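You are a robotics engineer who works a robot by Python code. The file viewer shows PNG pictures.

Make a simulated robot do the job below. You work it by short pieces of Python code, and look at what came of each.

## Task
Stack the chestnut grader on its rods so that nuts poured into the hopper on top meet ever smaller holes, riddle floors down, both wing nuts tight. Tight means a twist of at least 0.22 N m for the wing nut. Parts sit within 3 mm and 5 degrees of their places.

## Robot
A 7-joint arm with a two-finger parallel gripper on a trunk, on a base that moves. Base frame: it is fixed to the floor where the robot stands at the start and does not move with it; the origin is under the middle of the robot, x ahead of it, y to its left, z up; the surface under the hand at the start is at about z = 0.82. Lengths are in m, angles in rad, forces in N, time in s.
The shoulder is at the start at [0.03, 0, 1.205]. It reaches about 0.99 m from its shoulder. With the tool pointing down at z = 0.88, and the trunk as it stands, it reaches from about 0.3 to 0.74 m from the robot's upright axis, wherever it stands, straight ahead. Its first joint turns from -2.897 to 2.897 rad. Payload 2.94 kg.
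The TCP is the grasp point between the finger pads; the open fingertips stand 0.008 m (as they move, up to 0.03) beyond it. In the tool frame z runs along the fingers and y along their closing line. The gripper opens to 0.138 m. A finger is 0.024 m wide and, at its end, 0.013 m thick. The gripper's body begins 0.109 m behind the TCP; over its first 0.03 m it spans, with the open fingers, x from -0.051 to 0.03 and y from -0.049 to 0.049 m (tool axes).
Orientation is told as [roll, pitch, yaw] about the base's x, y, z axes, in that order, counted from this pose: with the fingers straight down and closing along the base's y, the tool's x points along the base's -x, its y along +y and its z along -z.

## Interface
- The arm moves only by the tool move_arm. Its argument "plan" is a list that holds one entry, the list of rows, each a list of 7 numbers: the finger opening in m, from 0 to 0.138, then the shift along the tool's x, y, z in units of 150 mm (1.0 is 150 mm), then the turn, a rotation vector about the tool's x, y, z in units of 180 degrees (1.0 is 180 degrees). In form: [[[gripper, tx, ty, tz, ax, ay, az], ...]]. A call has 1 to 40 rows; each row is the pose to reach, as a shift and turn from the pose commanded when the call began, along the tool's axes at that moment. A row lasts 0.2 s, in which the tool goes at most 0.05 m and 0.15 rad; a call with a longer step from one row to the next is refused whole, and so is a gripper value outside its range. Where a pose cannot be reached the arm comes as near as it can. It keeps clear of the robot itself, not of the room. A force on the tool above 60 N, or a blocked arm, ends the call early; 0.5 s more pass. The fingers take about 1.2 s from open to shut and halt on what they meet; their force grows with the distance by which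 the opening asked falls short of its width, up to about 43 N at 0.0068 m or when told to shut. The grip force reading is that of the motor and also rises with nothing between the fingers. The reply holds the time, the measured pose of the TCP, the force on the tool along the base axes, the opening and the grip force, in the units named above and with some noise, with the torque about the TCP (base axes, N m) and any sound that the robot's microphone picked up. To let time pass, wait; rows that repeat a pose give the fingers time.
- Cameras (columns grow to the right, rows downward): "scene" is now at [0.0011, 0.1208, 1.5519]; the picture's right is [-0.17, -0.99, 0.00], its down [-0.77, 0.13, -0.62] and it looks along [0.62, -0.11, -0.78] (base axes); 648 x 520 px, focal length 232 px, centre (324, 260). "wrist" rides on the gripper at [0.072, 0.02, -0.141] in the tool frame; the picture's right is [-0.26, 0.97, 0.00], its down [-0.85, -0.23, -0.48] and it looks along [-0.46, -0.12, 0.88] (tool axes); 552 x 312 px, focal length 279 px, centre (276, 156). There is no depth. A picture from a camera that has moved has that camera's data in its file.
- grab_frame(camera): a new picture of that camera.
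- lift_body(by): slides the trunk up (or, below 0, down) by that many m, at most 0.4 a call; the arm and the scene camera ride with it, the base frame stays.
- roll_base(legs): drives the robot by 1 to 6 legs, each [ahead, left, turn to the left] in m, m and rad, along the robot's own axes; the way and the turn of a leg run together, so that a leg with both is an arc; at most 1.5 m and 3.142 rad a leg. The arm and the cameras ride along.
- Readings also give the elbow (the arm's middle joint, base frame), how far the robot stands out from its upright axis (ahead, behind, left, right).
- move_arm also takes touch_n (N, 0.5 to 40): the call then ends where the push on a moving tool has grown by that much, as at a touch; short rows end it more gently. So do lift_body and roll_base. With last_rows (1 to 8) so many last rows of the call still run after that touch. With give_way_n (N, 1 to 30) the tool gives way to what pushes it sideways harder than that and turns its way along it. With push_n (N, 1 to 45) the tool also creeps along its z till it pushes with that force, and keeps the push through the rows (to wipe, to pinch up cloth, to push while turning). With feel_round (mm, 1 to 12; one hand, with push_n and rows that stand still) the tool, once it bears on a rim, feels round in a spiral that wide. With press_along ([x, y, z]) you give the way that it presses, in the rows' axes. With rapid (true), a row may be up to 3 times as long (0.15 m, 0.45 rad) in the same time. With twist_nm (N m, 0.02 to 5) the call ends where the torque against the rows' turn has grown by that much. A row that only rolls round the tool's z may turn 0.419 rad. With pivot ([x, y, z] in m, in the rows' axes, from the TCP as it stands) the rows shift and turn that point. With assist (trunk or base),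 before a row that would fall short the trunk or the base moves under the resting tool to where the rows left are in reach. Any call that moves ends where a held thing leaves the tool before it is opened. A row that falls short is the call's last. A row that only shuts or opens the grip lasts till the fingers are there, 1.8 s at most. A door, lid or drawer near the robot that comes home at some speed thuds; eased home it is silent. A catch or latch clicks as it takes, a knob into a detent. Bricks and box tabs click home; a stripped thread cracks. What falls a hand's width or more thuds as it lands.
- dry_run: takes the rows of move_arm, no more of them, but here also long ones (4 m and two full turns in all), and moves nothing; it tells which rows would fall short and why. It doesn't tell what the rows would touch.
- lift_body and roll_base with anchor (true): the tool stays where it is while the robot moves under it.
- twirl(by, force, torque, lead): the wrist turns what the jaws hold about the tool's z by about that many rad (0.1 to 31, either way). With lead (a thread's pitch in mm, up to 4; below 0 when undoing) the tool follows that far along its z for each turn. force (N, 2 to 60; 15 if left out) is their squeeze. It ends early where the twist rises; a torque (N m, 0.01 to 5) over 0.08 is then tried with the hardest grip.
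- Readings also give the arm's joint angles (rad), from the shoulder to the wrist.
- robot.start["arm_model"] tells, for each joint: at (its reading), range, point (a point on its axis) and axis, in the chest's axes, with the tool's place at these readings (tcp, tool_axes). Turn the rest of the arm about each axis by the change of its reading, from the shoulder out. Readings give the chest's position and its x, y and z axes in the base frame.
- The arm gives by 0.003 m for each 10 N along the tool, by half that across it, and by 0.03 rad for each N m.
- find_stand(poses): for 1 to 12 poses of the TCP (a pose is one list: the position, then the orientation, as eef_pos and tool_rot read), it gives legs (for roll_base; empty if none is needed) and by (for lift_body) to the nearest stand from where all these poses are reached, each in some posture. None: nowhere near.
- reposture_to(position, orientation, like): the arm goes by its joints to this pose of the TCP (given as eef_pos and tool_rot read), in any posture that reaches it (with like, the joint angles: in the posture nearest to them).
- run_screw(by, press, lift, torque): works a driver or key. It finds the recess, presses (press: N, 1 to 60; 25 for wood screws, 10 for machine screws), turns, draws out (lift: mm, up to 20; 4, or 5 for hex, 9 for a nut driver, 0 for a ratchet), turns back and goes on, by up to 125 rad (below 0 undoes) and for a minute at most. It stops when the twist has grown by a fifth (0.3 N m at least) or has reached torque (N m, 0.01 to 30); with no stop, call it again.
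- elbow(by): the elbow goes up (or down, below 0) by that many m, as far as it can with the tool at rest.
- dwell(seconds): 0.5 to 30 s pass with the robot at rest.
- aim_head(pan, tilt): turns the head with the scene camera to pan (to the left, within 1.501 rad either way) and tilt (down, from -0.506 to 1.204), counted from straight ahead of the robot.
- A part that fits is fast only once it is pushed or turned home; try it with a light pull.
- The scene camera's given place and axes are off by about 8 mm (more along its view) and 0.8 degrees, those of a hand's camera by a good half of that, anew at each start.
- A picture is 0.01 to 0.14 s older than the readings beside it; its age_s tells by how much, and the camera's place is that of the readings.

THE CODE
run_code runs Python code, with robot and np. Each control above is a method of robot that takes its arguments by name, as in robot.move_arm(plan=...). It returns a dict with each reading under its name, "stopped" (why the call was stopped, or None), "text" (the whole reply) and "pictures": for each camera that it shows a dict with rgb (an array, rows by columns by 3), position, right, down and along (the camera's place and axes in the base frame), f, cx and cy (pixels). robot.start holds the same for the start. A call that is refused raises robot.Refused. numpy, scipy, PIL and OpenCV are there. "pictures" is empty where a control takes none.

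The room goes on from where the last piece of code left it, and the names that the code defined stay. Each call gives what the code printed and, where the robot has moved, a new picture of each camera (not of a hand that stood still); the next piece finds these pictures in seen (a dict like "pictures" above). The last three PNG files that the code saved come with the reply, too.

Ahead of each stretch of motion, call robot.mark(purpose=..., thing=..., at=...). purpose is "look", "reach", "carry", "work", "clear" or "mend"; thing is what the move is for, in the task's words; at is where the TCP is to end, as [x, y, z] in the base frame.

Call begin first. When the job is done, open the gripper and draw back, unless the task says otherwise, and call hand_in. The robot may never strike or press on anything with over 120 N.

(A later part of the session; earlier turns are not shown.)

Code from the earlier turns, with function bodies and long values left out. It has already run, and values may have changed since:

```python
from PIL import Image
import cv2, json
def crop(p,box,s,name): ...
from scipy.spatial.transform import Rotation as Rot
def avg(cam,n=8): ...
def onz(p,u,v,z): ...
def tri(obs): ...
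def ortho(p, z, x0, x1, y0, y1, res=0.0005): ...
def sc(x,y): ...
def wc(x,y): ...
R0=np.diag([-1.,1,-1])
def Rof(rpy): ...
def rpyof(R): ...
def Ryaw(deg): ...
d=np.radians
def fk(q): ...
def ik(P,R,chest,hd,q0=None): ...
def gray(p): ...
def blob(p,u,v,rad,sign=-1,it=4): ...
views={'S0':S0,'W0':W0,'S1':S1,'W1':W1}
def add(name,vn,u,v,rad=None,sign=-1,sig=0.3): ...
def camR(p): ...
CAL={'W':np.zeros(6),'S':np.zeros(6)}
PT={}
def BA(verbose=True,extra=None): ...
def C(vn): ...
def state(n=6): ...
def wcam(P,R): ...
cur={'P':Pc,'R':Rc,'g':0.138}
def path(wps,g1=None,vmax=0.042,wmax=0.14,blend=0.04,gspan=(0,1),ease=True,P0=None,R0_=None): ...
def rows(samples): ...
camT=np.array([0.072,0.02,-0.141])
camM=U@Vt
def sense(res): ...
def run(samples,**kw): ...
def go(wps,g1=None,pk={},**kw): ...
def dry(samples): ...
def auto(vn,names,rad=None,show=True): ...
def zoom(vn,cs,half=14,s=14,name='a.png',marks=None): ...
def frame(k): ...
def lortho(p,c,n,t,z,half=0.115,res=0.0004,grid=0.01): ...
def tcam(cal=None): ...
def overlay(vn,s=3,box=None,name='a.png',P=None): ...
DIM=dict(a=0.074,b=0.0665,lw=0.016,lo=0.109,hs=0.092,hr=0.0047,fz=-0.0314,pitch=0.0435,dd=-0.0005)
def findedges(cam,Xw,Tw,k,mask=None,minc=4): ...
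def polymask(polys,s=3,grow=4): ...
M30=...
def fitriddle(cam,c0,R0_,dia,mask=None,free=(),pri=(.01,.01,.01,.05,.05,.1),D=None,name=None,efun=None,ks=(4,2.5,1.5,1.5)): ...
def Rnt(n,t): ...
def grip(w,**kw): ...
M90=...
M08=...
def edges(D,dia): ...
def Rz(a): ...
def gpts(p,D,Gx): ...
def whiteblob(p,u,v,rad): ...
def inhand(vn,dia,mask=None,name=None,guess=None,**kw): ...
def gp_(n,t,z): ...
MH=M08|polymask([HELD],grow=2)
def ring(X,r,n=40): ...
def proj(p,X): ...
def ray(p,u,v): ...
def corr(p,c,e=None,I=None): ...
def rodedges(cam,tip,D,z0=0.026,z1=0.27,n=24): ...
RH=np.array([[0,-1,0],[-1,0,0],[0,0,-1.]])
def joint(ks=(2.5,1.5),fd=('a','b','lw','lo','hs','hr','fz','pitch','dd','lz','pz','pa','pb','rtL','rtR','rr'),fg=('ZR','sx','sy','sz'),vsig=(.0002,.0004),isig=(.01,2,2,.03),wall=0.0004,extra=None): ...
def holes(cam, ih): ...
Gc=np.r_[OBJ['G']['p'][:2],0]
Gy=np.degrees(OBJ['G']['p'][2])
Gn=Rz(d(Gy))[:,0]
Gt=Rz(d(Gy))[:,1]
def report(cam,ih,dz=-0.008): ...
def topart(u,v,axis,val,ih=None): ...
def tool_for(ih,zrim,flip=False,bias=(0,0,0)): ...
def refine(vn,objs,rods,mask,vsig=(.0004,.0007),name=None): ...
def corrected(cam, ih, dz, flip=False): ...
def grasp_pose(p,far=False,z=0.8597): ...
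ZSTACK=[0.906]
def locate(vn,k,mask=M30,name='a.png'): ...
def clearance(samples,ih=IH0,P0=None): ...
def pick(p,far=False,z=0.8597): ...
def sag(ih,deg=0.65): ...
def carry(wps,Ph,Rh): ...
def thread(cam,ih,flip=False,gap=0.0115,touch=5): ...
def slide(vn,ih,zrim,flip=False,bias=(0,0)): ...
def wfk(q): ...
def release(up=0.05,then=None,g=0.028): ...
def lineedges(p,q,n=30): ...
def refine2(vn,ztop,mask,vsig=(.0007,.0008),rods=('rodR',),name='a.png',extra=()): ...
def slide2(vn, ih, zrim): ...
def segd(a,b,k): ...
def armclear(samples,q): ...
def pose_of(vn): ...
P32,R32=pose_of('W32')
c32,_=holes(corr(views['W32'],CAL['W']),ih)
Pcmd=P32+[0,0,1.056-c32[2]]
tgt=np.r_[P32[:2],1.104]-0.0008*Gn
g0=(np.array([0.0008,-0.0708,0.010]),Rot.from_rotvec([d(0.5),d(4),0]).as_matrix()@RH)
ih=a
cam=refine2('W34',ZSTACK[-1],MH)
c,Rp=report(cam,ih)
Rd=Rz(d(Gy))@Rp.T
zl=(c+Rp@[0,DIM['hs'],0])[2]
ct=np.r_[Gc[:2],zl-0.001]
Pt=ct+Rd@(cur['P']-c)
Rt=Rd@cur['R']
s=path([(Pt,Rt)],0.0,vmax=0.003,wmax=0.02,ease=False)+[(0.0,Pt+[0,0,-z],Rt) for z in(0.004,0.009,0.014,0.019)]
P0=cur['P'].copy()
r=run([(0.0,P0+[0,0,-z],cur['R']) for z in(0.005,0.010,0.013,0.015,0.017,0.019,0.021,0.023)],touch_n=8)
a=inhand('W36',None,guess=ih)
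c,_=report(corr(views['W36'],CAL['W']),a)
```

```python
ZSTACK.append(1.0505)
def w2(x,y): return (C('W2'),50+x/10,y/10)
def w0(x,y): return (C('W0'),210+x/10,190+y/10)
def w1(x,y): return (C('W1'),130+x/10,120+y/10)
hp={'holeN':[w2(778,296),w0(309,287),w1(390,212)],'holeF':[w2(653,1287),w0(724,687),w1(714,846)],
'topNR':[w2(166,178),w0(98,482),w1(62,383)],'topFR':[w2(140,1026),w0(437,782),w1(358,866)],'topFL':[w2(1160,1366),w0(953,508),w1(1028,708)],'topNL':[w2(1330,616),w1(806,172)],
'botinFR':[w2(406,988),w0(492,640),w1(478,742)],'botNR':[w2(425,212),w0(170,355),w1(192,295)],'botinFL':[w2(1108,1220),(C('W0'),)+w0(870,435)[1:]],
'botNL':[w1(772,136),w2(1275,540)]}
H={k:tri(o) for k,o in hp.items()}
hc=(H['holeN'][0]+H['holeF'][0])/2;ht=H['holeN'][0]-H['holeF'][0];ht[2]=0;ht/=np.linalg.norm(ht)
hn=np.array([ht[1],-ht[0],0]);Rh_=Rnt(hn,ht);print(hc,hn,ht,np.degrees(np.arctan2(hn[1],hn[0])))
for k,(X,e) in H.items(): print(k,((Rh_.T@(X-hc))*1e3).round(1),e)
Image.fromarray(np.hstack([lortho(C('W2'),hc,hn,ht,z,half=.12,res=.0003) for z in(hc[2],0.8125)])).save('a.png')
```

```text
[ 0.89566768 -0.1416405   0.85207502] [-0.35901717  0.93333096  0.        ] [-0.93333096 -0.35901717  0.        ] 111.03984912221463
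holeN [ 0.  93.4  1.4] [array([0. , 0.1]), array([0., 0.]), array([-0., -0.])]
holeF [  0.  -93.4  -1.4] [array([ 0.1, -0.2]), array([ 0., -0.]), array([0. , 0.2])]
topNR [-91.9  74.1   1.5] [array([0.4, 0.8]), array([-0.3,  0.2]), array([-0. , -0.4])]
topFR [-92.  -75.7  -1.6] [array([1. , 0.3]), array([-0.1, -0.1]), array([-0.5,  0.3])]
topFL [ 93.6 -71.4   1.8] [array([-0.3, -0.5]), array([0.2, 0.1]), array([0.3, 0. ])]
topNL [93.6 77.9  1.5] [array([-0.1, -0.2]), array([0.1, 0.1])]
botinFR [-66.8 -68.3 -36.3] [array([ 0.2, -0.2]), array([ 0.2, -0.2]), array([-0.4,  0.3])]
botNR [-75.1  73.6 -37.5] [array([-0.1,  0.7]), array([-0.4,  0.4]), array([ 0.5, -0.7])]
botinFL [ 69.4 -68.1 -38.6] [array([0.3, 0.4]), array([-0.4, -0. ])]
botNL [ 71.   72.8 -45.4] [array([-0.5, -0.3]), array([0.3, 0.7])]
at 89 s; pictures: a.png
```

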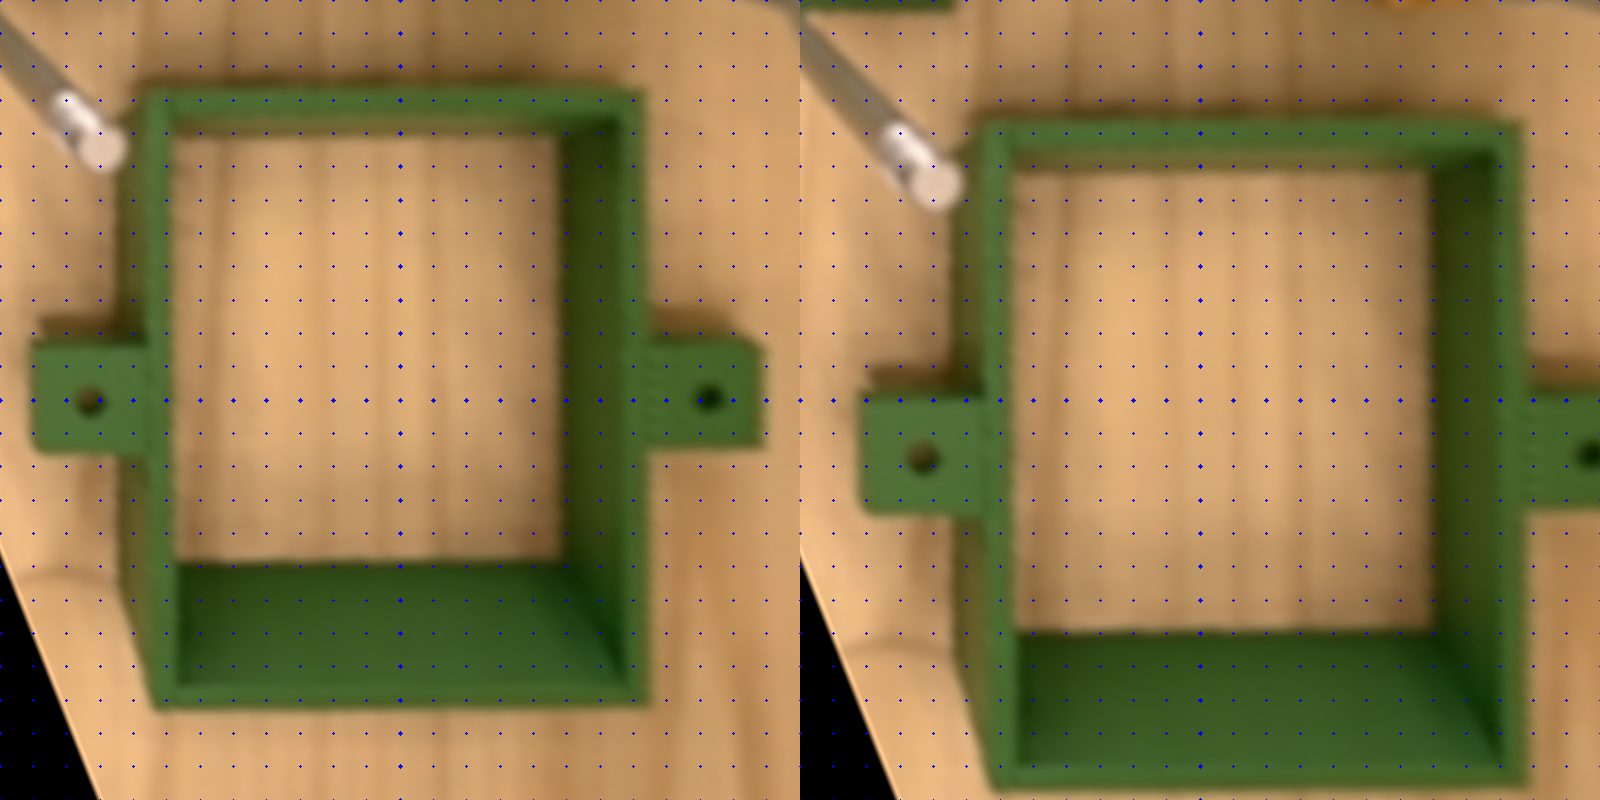

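```python
# hopper frame: x along the lug wall, y along the lug axis (as for the riddles)
HD_=dict(ao=0.093,ai=0.085,a=0.0752,b=0.0672,lw=0.0161,lo=0.1095,hs=0.0922,hr=0.00475,bz=-0.040,bi=0.0672)
def hedges(D,dia):
    X=[];Tn=[];K=[]
    def line(p,q,n,k):
        p=np.array(p,float);q=np.array(q,float);X.append(p+np.linspace(0,1,n)[:,None]*(q-p));Tn.append(np.tile((q-p)/np.linalg.norm(q-p),(n,1)));K.extend([k]*n)
    for s in(1,-1):
        line([s*D['ao'],-.066,0],[s*D['ao'],.066,0],16,'rim');line([s*D['ai'],-.06,0],[s*D['ai'],.06,0],16,'rim')
        line([-.078,s*D['b'],0],[.078,s*D['b'],0],22,'rim')
        line([-.085,s*D['a'],0],[-.024,s*D['a'],0],9,'rim');line([.085,s*D['a'],0],[.024,s*D['a'],0],9,'rim')
        line([-.012,s*D['lo'],0],[.012,s*D['lo'],0],8,'lug')
        for q in(1,-1): line([q*D['lw'],s*.081,0],[q*D['lw'],s*.105,0],8,'lug')
        a=np.arange(20)*2*np.pi/20;X.append(np.array([0,s*D['hs'],0])+D['hr']*np.c_[np.cos(a),np.sin(a),0*a]);Tn.append(np.c_[-np.sin(a),np.cos(a),0*a]);K.extend(['hole']*20)
    return np.vstack(X),np.vstack(Tn),np.array(K)
HD_.update({'fz':-1})
cH,RHop,_=fitriddle(C('W2'),hc,Rh_,None,M90,D=HD_,efun=hedges,pri=(.005,.005,.002,.002,.002,.05),ks=(2,1.5,1.5));print(cH,Rot.from_matrix(RHop).as_euler('xyz',degrees=True))
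def hop_grasp(c,R,z=0.856):
    yaw=np.degrees(np.arctan2(R[1,0],R[0,0]));P=c+Rz(d(yaw))@[0.037,0.0712,0];P[2]=z;return P,Ryaw(yaw)
PgH,RgH=hop_grasp(cH,RHop);print(PgH,(PgH-Gc)@Gn,(PgH-Gc)@Gt)
s=release(0.055,[(gp_(-0.09,-0.17,1.125),RgH),(gp_(0.06,-0.215,1.07),RgH),(PgH+[0,0,0.12],RgH),(PgH+[0,0,0.06],RgH)])
print(len(s));armclear(s+[(0,PgH,RgH)],r['joint angles']);dry(s+[(0.03,PgH+[0,0,0.02],RgH),(0.03,PgH,RgH)])
```

```text
fit n 218 med 0.12 {}
[ 0.89466488 -0.14141875  0.85292117] [-1.10422510e-02  6.54852642e-02  1.11436908e+02]
[ 0.81486782 -0.13300031  0.856     ] 0.08238187417147623 -0.200642448439283
16
min dist forearm,hand,fingers,camera [0.104 0.129 0.081 0.136] ik err 0.0 q2 0.33 1.25 q7 -2.07 -1.78
every row is in reach
at 89 s; pictures: scene, wrist
```

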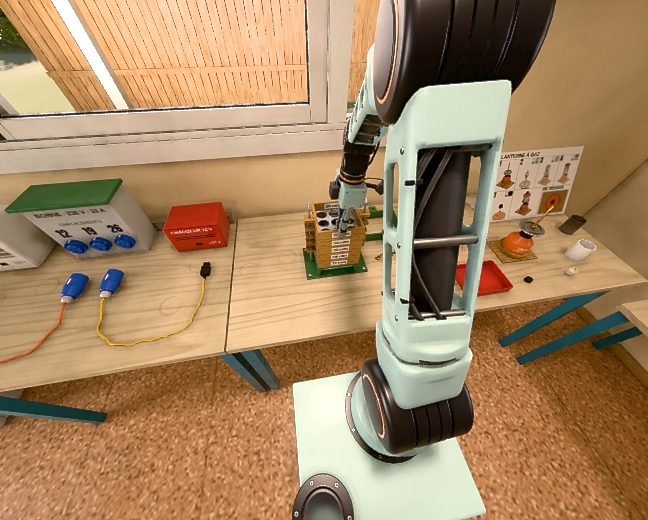

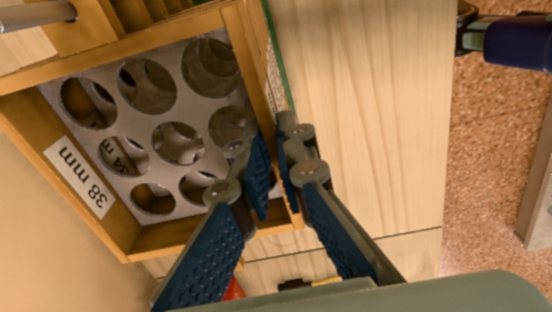

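```python
robot.mark(purpose='clear',thing='38 mm riddle',at=cur['P'].round(4).tolist())
r=run(s[:1])
views['W37']=avg('wrist');c,R,_=fitriddle(corr(views['W37'],CAL['W']),np.r_[Gc[:2],1.0505],Rz(d(Gy)),None,M30);print(c,Rot.from_matrix(R).as_euler('xyz',degrees=True))
robot.mark(purpose='reach',thing='hopper',at=PgH.round(4).tolist())
r=run(s[1:])
views['W38']=avg('wrist')
cH2,RH2,_=fitriddle(corr(views['W38'],CAL['W']),cH,RHop,None,M30,D=HD_,efun=hedges,pri=(.005,.005,.003,.003,.003,.05),name='a.png',free=('ao','ai'));print(cH2,Rot.from_matrix(RH2).as_euler('xyz',degrees=True))
armclear([(0,cur['P'],cur['R']),(0,PgH,RgH)],r['joint angles'])
```

```text
t 89.8 stop None | P [5.9900e-01 9.0000e-04 1.0614e+00] rpy [ -0.84  -4.02 110.87] | eef [0.5988, 0.001, 1.0624] [-0.013, -0.07, 1.934] F [0.1, 0.2, -0.1] T [0.04, -0.02, -0.01] w 0.0277 0.1 q [-0.049, 0.412, -0.162, 1.829, 0.171, 0.906, -1.773] chest [0.1228, -0.162, 1.2054]
['mean force: [0.08, -0.02, -0.01]', "joints allow a turn about the tool's z of: [5.411, -2.269]"]
fit n 114 med 0.18 {}
[0.66540373 0.02674289 1.05017916] [ 0.20917562 -0.29501514 21.03855576]
t 93.2 stop None | P [ 0.8171 -0.1365  0.9157] rpy [ -0.13  -0.27 111.34] | eef [0.8162, -0.1352, 0.916] [-0.004, -0.003, 1.943] F [-0.1, -0.1, 0.1] T [0.01, 0.0, 0.01] w 0.029 0.2 q [0.269, 1.143, -0.169, 0.932, 0.182, 1.077, -2.005] chest [0.123, -0.162, 1.2053]
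["joints allow a turn about the tool's z of: [5.236, -1.222]"]
fit n 160 med 0.25 {'ao': np.float64(0.0931), 'ai': np.float64(0.0858)}
[ 0.89536786 -0.14130343  0.85252025] [ -0.14029835   0.29661903 111.33479503]
min dist forearm,hand,fingers,camera [0.105 0.136 0.136 0.152] ik err 0.0 q2 1.15 1.24 q7 -2.01 -2.0
at 93 s; pictures: scene, wrist, a.png
```

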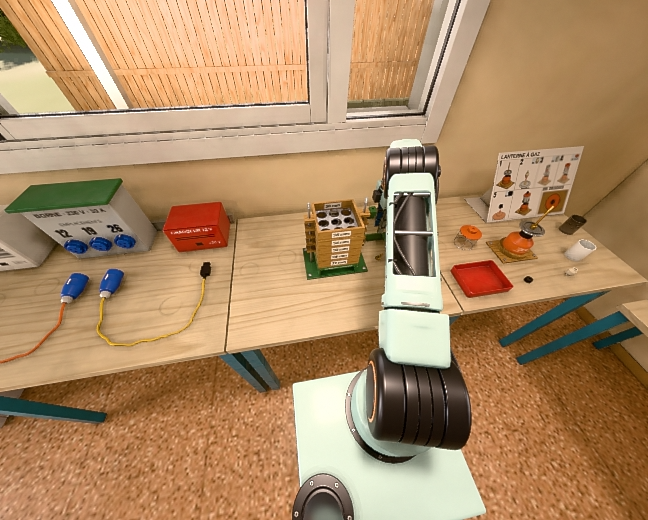

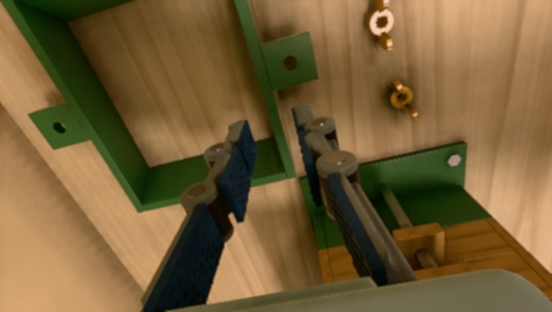

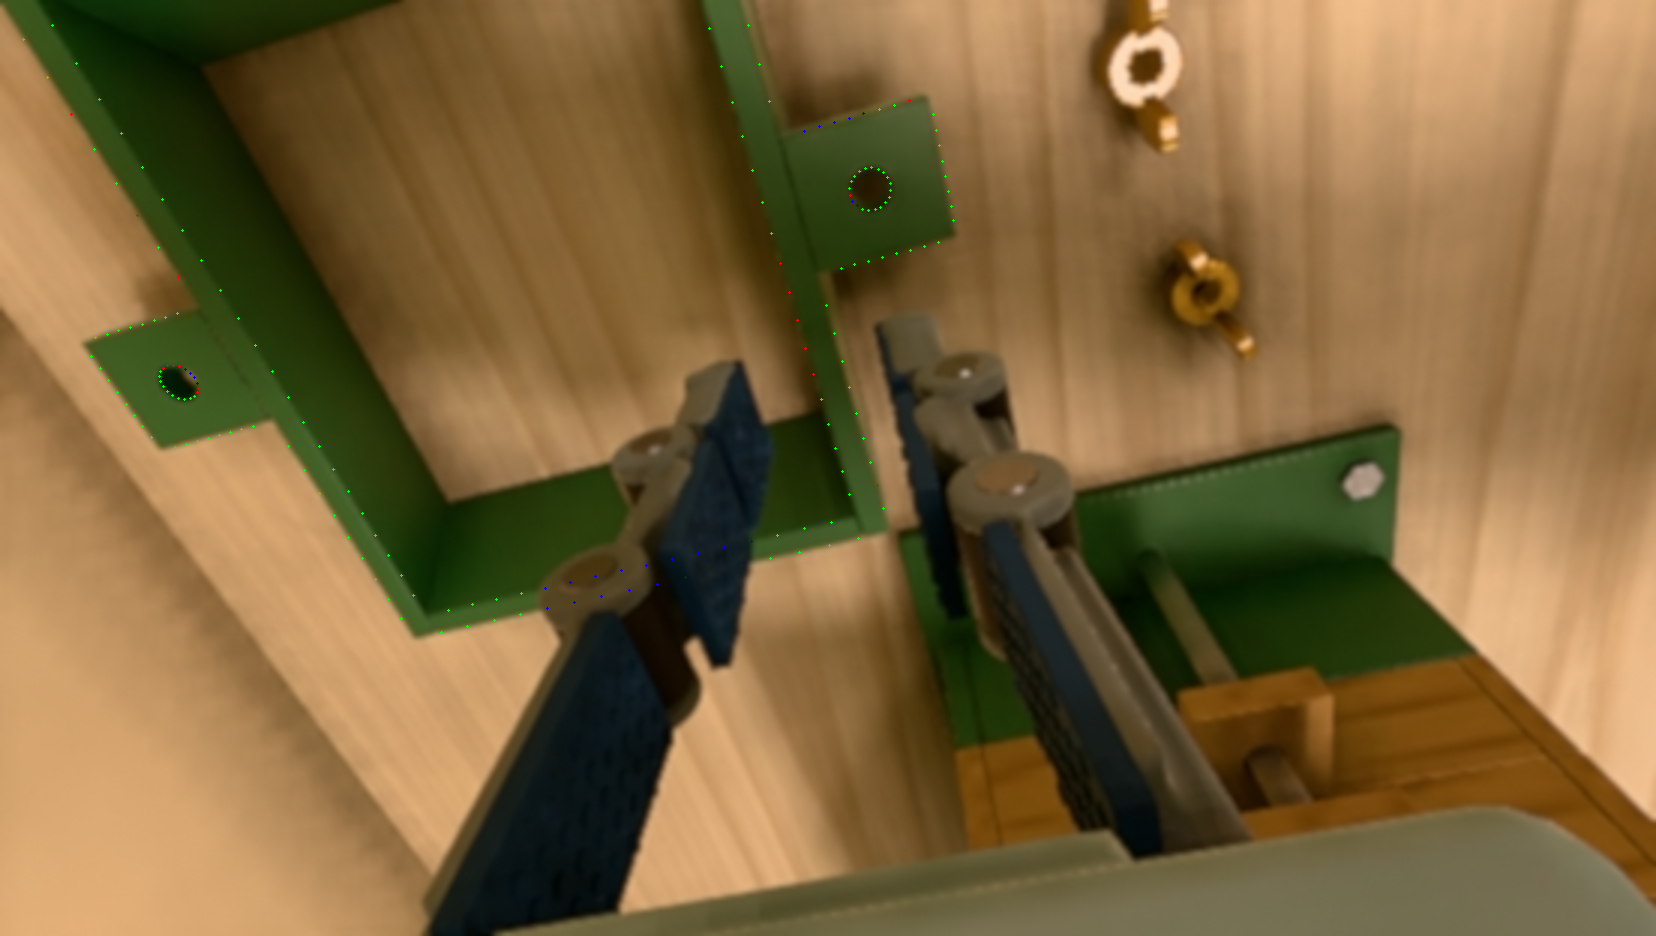

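```python
PgH,RgH=hop_grasp(cH2,RH2,z=0.8585)
s=path([(PgH+[0,0,0.035],RgH),(PgH,RgH)],0.03,vmax=0.024,blend=0.012)
r=run(s+[(0.0,PgH,RgH)])
views['W39']=avg('wrist')
RHH=R0.copy() # hopper axes in the tool frame
def inhandH(vn,guess,name='a.png',**kw):
    tcm=tcam();tcm['rgb']=views[vn]['rgb']
    c,R,_=fitriddle(tcm,guess[0],guess[1],None,M08,D=HD_,efun=hedges,name=name,pri=(.004,.004,.004,.03,.03,.03),**kw)
    print('in hand',(c*1e3).round(2),'rot deg',np.degrees(Rot.from_matrix(R@RHH).as_rotvec()).round(2));return c,R
HD_['ai']=0.0855
ihH=inhandH('W39',(cur['R'].T@(cH2-cur['P']),RHH))
```

```text
t 95.0 stop None | P [ 0.8143 -0.1309  0.858 ] rpy [ -0.17   0.34 111.41] | eef [0.8133, -0.1302, 0.8594] [-0.003, 0.005, 1.943] F [-0.9, 0.2, 0.5] T [0.03, -0.01, -0.01] w 0.0079 43.5 q [0.244, 1.236, -0.199, 0.923, 0.22, 0.995, -2.009] chest [0.1226, -0.1611, 1.2031]
["joints allow a turn about the tool's z of: [5.236, -1.222]"]
fit n 93 med 0.25 {}
in hand [ 39.04 -70.94   6.74] rot deg [-0.   -0.28  0.03]
at 95 s; pictures: scene, wrist, a.png
```

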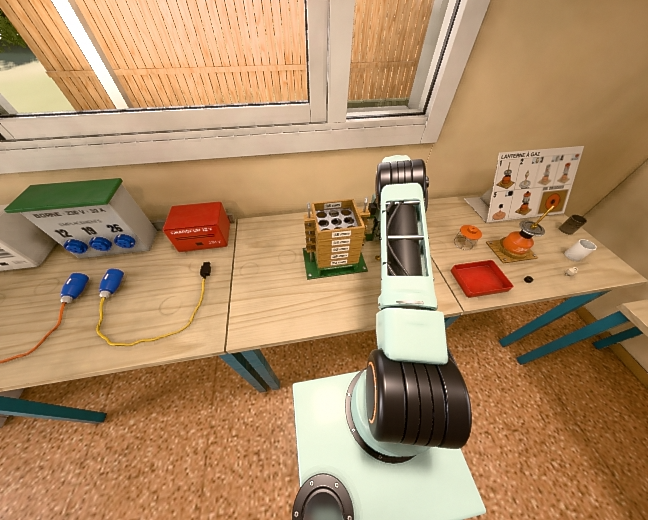

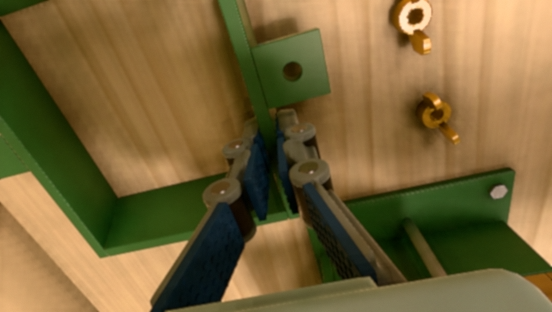

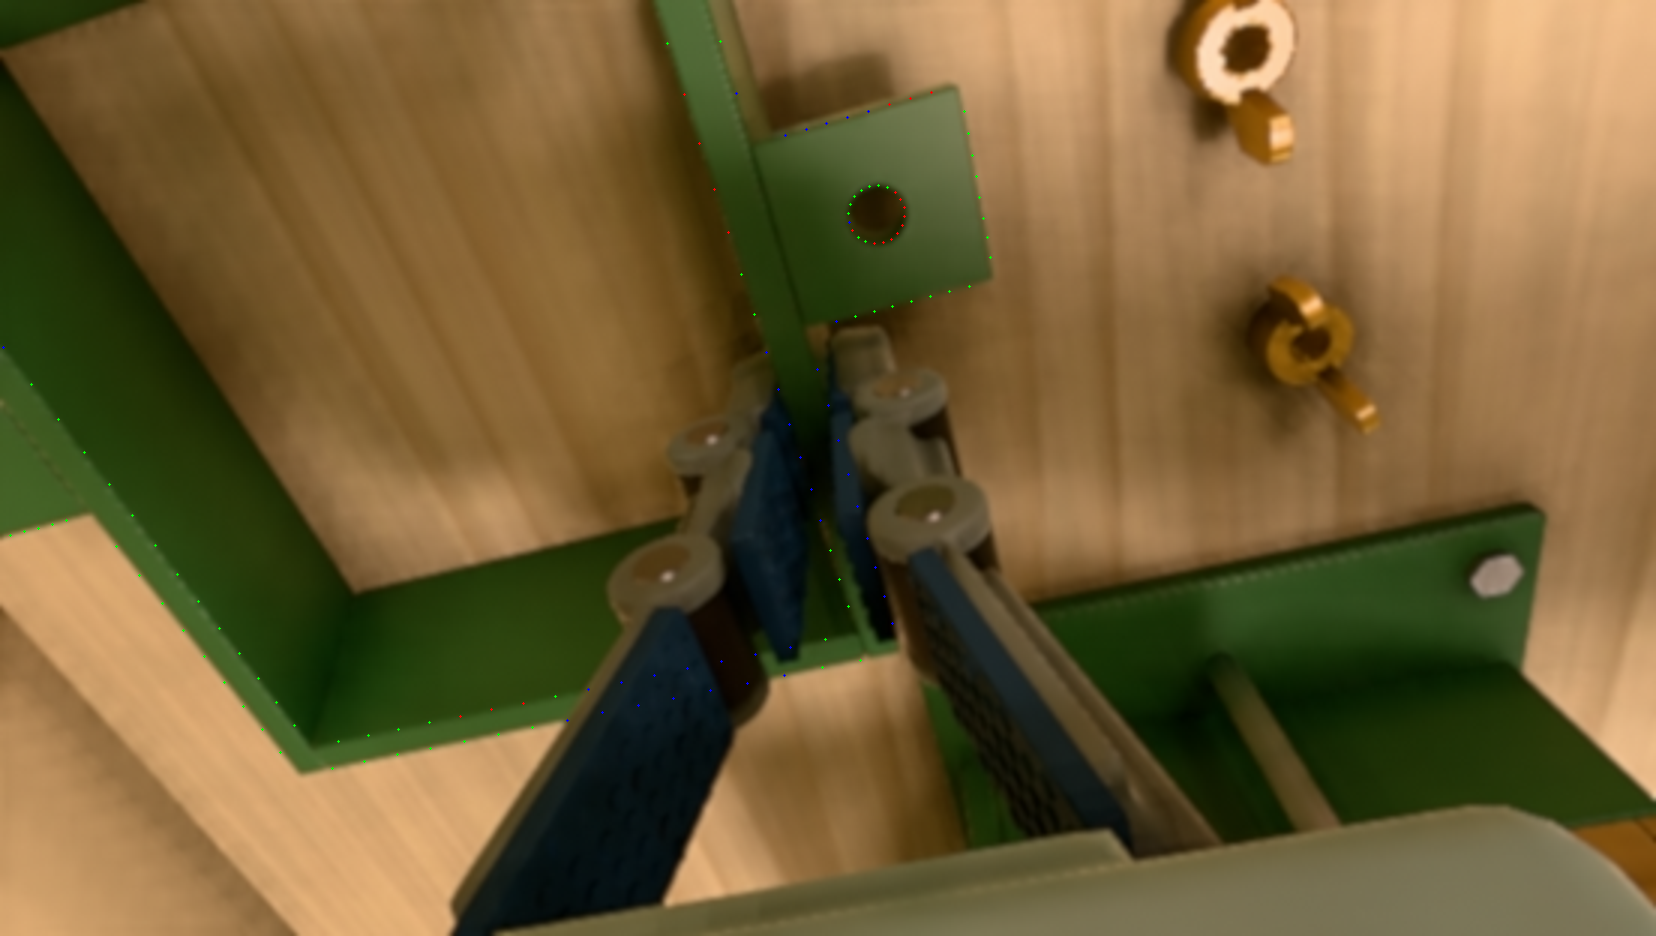

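```python
def clearH(samples,ih):
    worst=9;prev=cur['P']
    for g_,P,R in samples:
        for a_ in(0.33,0.66,1):
            Pp=prev+a_*(P-prev);c=Pp+R@ih[0];Rp=R@ih[1]
            for k in('rodL','rodR'):
                q=Rp.T@(PT[k]-c)
                d1=np.linalg.norm(np.maximum([abs(q[0])-.093,abs(q[1])-.075,-0.04-q[2]],0));d2=np.linalg.norm(np.maximum([abs(q[0])-.016,abs(q[1])-.11,-0.013-q[2]],0))
                worst=min(worst,d1-.004,d2-.004)
        prev=P
    return worst
ihp=sag(ihH,0.5)
Ph,Rh=tool_for(ihp,1.135,bias=(0,0,0));print(Ph,np.degrees(rpyof(Rh)))
def via(n,t,z,yaw):
    Rt=Rz(d(yaw))@ihp[1].T;return gp_(n,t,z)-Rt@ihp[0],Rt
wps=[(cur['P']+[0,0,0.06],cur['R']),via(0.10,-0.24,1.10,111),via(0.07,-0.20,1.195,98),via(0.01,-0.04,1.19,40),via(0,0,1.175,Gy)]
s=path(wps+[(Ph+[0,0,0.03],Rh)],0.0,blend=0.03)+[(0.0,Ph+[0,0,z],Rh) for z in(0.018,0.007,0.0)]
print(len(s),clearH(s[:-3],ihp));armclear(s,r['joint angles']);dry(s)
```

```text
[0.67633739 0.10490906 1.14182072] [-0.50379716  0.27688702 21.18541857]
23 0.020730523637975135
min dist forearm,hand,fingers,camera [0.117 0.122 0.045 0.145] ik err 0.0 q2 0.56 1.2 q7 -2.04 -0.09
every row is in reach
at 95 s; pictures: scene, wrist
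```

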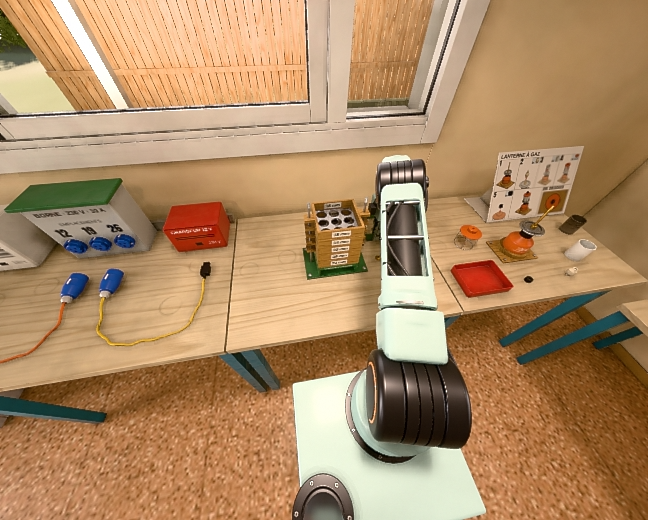

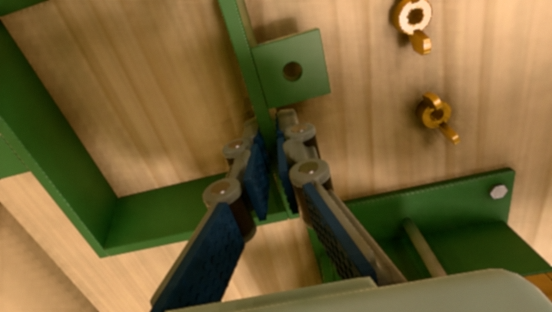

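```python
robot.mark(purpose='carry',thing='hopper',at=np.r_[Ph[:2],1.0975].round(4).tolist())
r=run(s)
views['W40']=avg('wrist');ih=inhandH('W40',ihp)
report(corr(views['W40'],CAL['W']),ih)
```

```text
t 100.1 stop None | P [0.6773 0.1051 1.1439] rpy [-0.44  0.46 21.04] | eef [0.6786, 0.1049, 1.1432] [-0.007, 0.008, 0.366] F [-0.3, 0.2, -1.7] T [0.07, -0.02, -0.02] w 0.0079 43.0 q [-0.36, 0.674, -0.466, 1.204, 0.284, 1.337, -0.086] chest [0.1227, -0.1615, 1.2063]
["joints allow a turn about the tool's z of: [3.491, -3.142]"]
fit n 101 med 0.17 {}
in hand [ 39.   -71.19   7.5 ] rot deg [ 0.21 -0.36  0.13]
rodL hole-rod n,t,z mm [ 1.16 -0.24 21.01]
rodR hole-rod n,t,z mm [ 0.41 -0.23 23.61]
part rpy [-0.65  0.1  20.92] G yaw 21.15
at 100 s; pictures: scene, wrist, a.png
```

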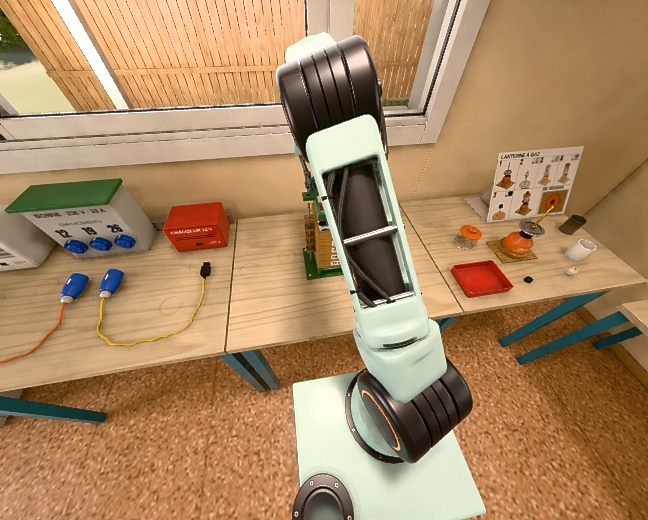

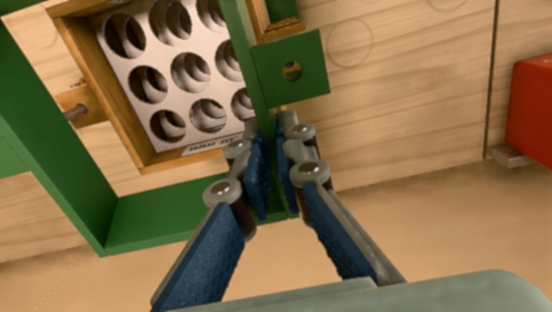

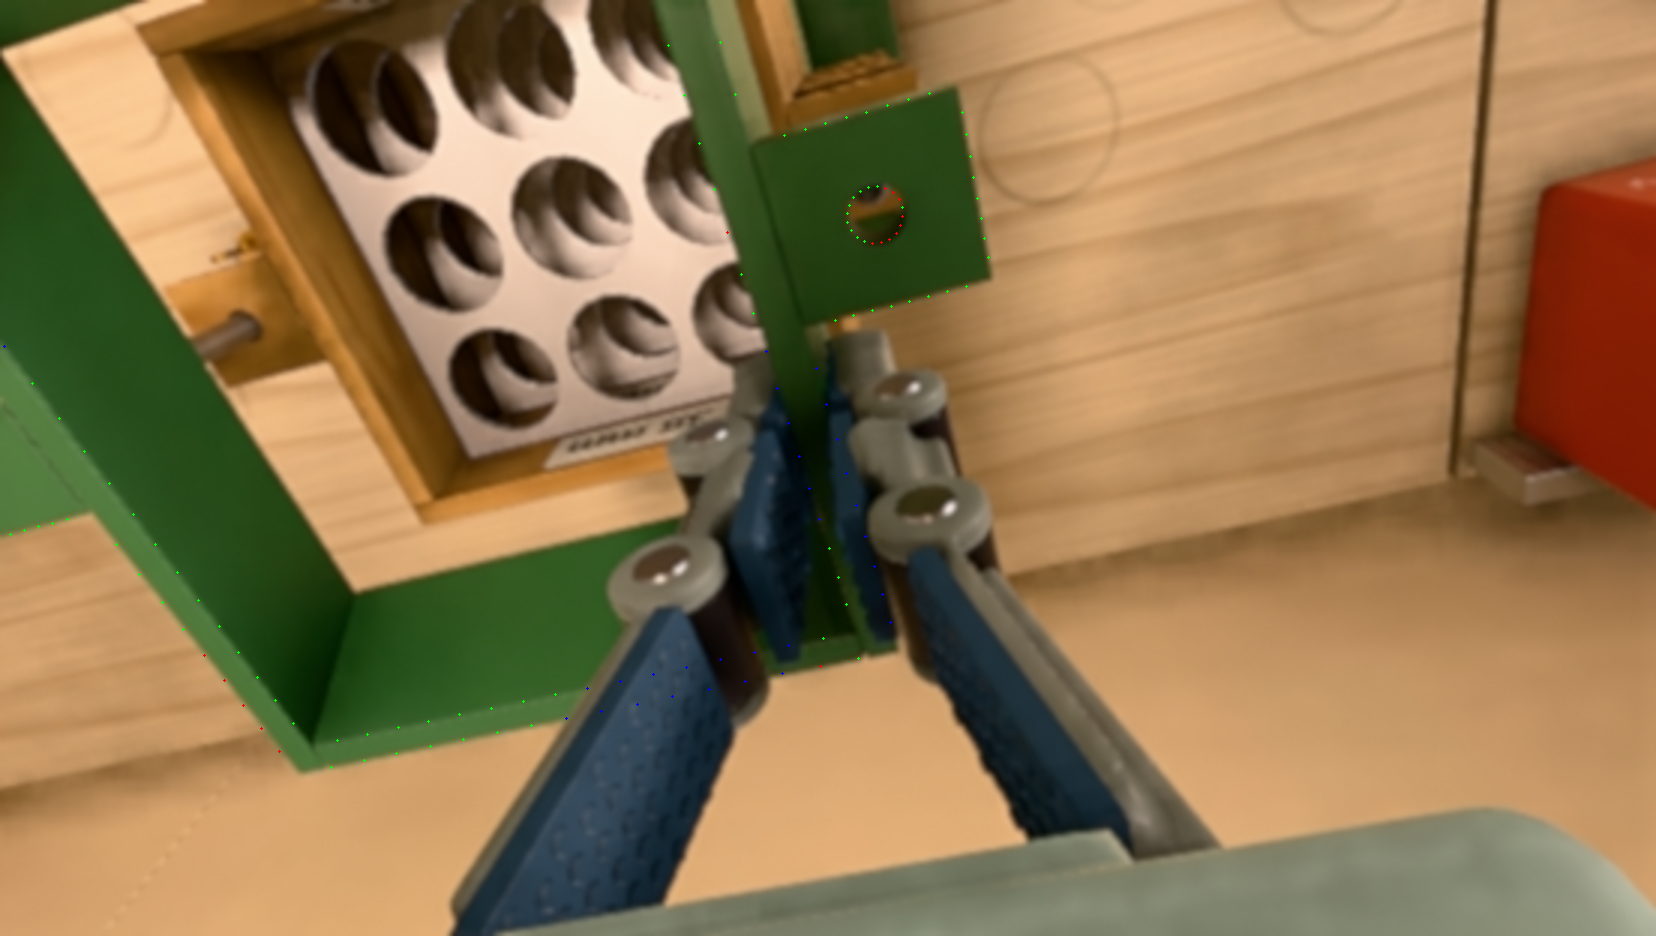

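```python
MHOP=~polymask([[(10,55),(205,0),(650,0),(760,350),(660,515),(360,585)],[(735,0),(1656,0),(1656,800),(1010,560),(995,280),(962,82),(775,135)]],grow=0)|M08
MHOP=cv2.dilate(MHOP.astype(np.uint8),np.ones((5,5),np.uint8))>0
cam=corr(views['W40'],CAL['W'])
c,R,_=fitriddle(cam,np.r_[Gc[:2],1.0505],Rz(d(Gy)),None,MHOP,name='b.png',pri=(.003,.003,.001,.002,.002,.01));print('E rel G n,t',(c-Gc)@Gn,(c-Gc)@Gt,c[2],Rot.from_matrix(R).as_euler('xyz',degrees=True))
print('rodL',proj(cam,PT['rodL']))
im=np.array(Image.fromarray(cam['rgb']).crop((276,52,308,86)).resize((32*24,34*24),Image.BICUBIC))
for u,v in (proj(cam,ring(PT['rodL'],.004))-[276,52])*24: cv2.circle(im,(int(u),int(v)),2,(255,0,255),-1)
im2=np.array(Image.fromarray(cam['rgb']).crop((60,92,94,126)).resize((34*24,34*24),Image.BICUBIC))
X,_=rodedges(cam,PT['rodR'],DIM,z0=0.0,z1=0.056)
for u,v in (proj(cam,X)-[60,92])*24: cv2.circle(im2,(int(u),int(v)),2,(255,0,255),-1)
Image.fromarray(np.hstack([im,im2])).save('a.png')
```

```text
fit n 82 med 0.19 {}
E rel G n,t 0.0010802344431804975 0.0001186403766531462 1.0506566208216912 [-1.38157126e-02 -2.35399952e-01  2.10618045e+01]
rodL [289.57317843  60.10037996]
at 100 s; pictures: b.png, a.png
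```

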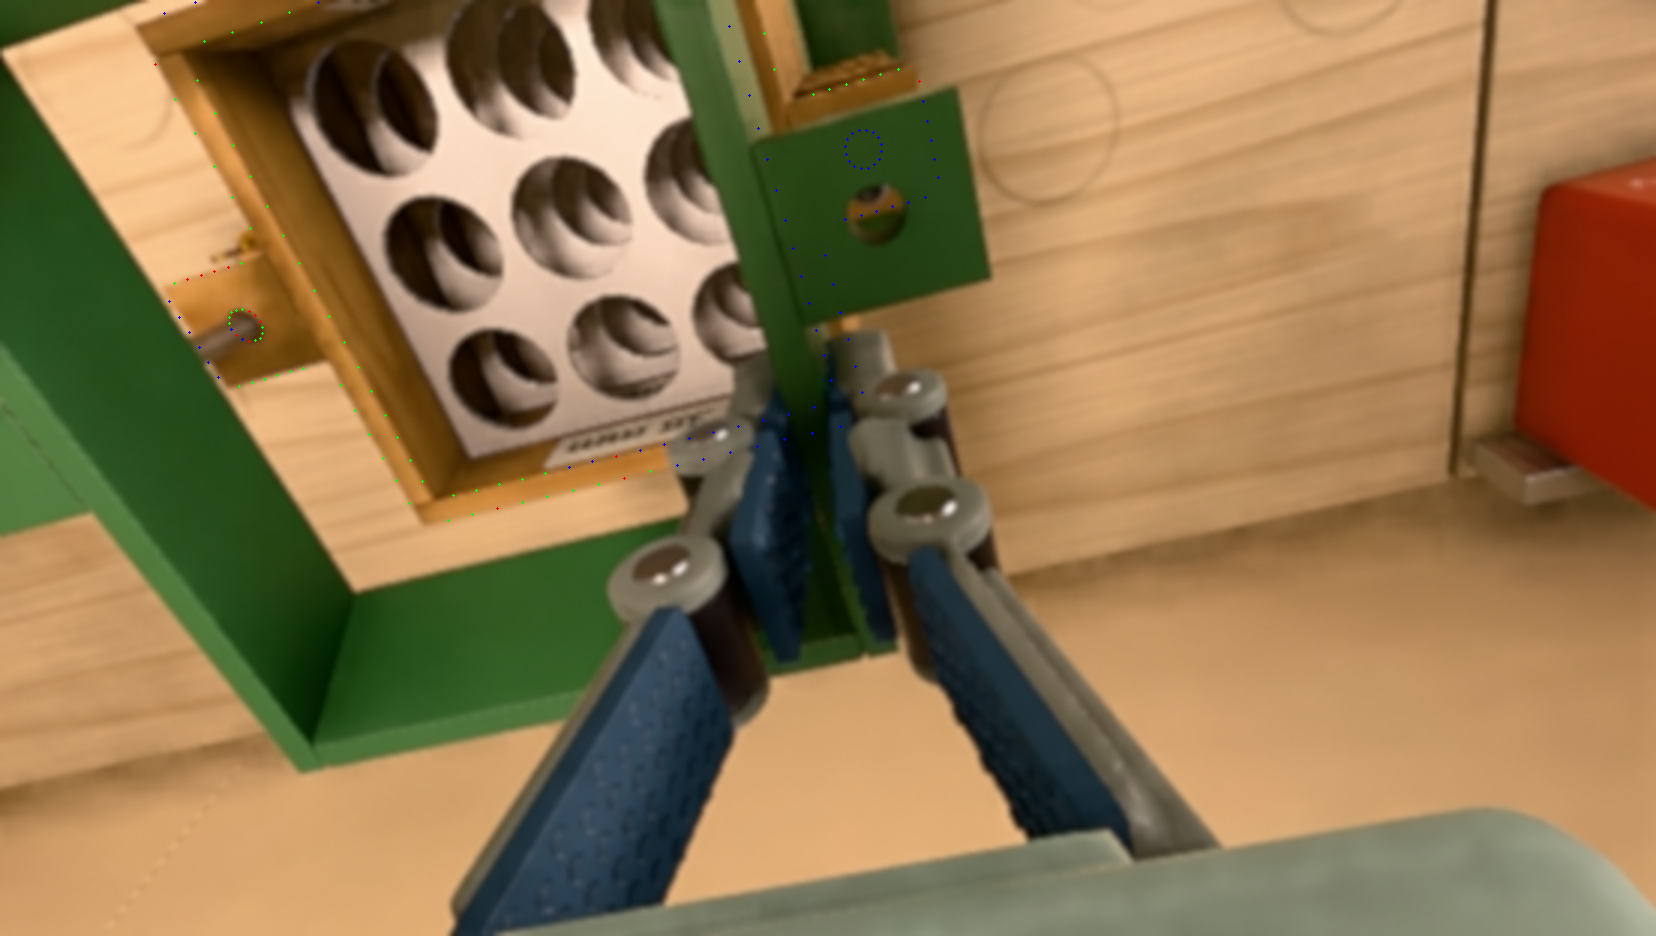

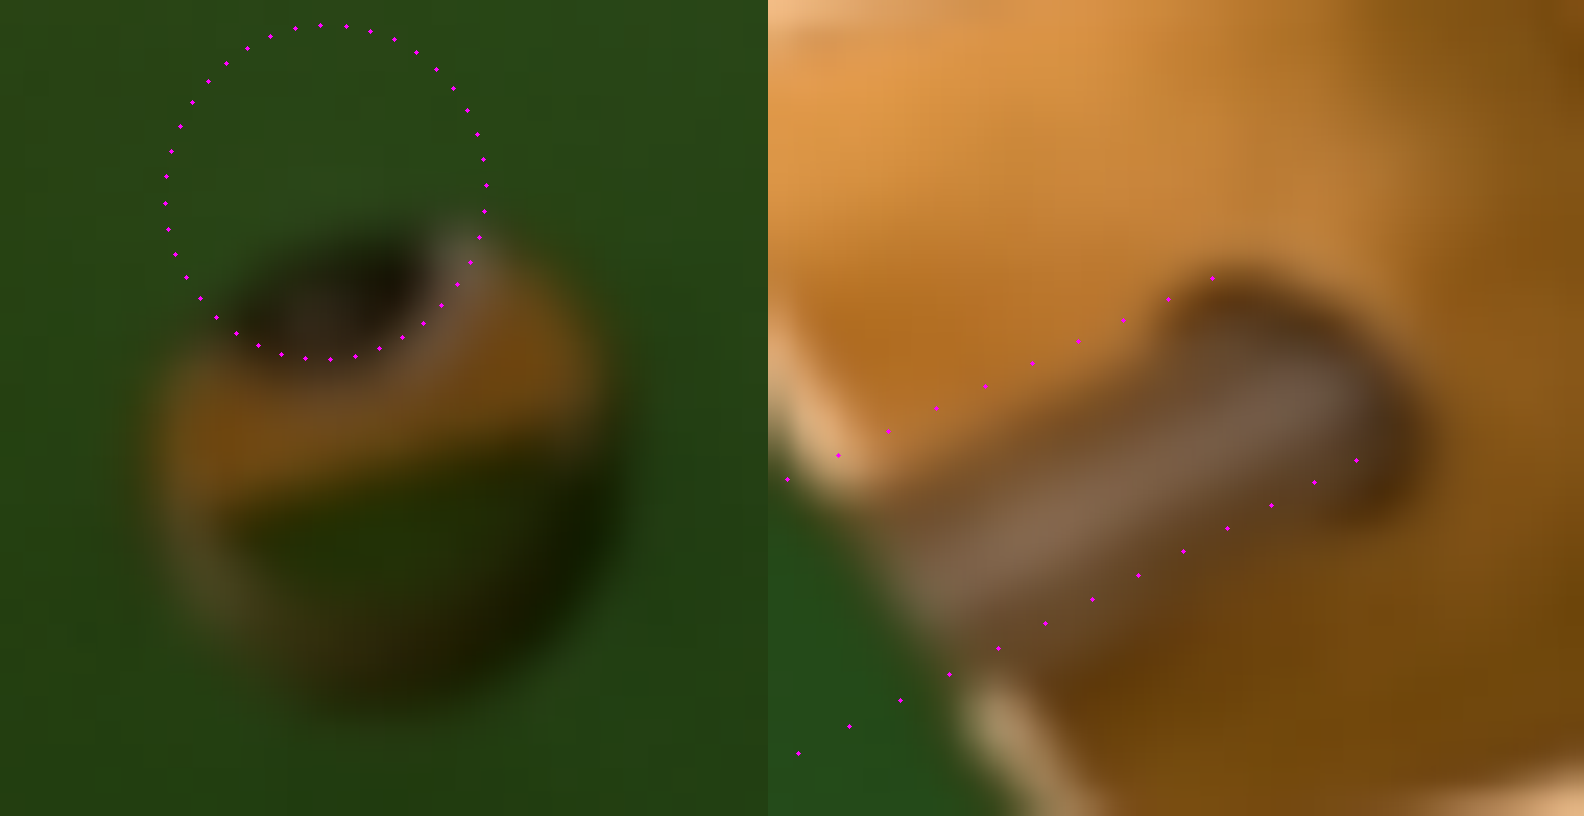

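```python
c,Rp=holes(cam,ih);Rd=Rz(d(Gy+0.1))@Rp.T;ct=np.r_[(Gc+0.0015*Gn)[:2],c[2]];Pt=ct+Rd@(cur['P']-c);Rt=Rd@cur['R'];print((Pt-cur['P'])*1e3,c[2])
r=run([(0.0,Pt+[0,0,-z],Rt) for z in(0.004,0.009,0.014,0.019,0.024,0.029,0.034,0.038,0.042,0.044,0.046,0.048,0.050,0.052)],touch_n=7)
views['W41']=avg('wrist');a=inhandH('W41',ih);c,_=report(corr(views['W41'],CAL['W']),a);print(c)
```

```text
[0.15422259 0.36826783 0.87879147] 1.1372329423845466
t 102.7 stop stopped in row 11: the force on the tool changed by as much as was asked; the commanded pose now lies on the row's line, as far along as the tool got | P [0.6762 0.1046 1.1064] rpy [-0.09  0.54 21.56] | eef [0.6776, 0.1048, 1.107] [-0.002, 0.008, 0.378] F [-0.5, 1.1, -0.6] T [-0.04, -0.04, 0.02] w 0.0079 42.7 q [-0.37, 0.703, -0.473, 1.267, 0.312, 1.251, -0.119] chest [0.1226, -0.1615, 1.2061]
["joints allow a turn about the tool's z of: [3.491, -3.316]", "stopped in row 11: the force on the tool changed by as much as was asked; the commanded pose now lies on the row's line, as far along as the tool got"]
fit n 92 med 0.17 {}
in hand [ 38.95 -71.03   7.27] rot deg [ 0.59 -0.25  0.19]
rodL hole-rod n,t,z mm [ -0.09  -0.48 -16.71]
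rodR hole-rod n,t,z mm [  0.64  -0.46 -14.01]
part rpy [-0.68  0.29 21.37] G yaw 21.15
[0.66606761 0.0241602  1.0995628 ]
at 103 s; pictures: scene, wrist, a.png
```

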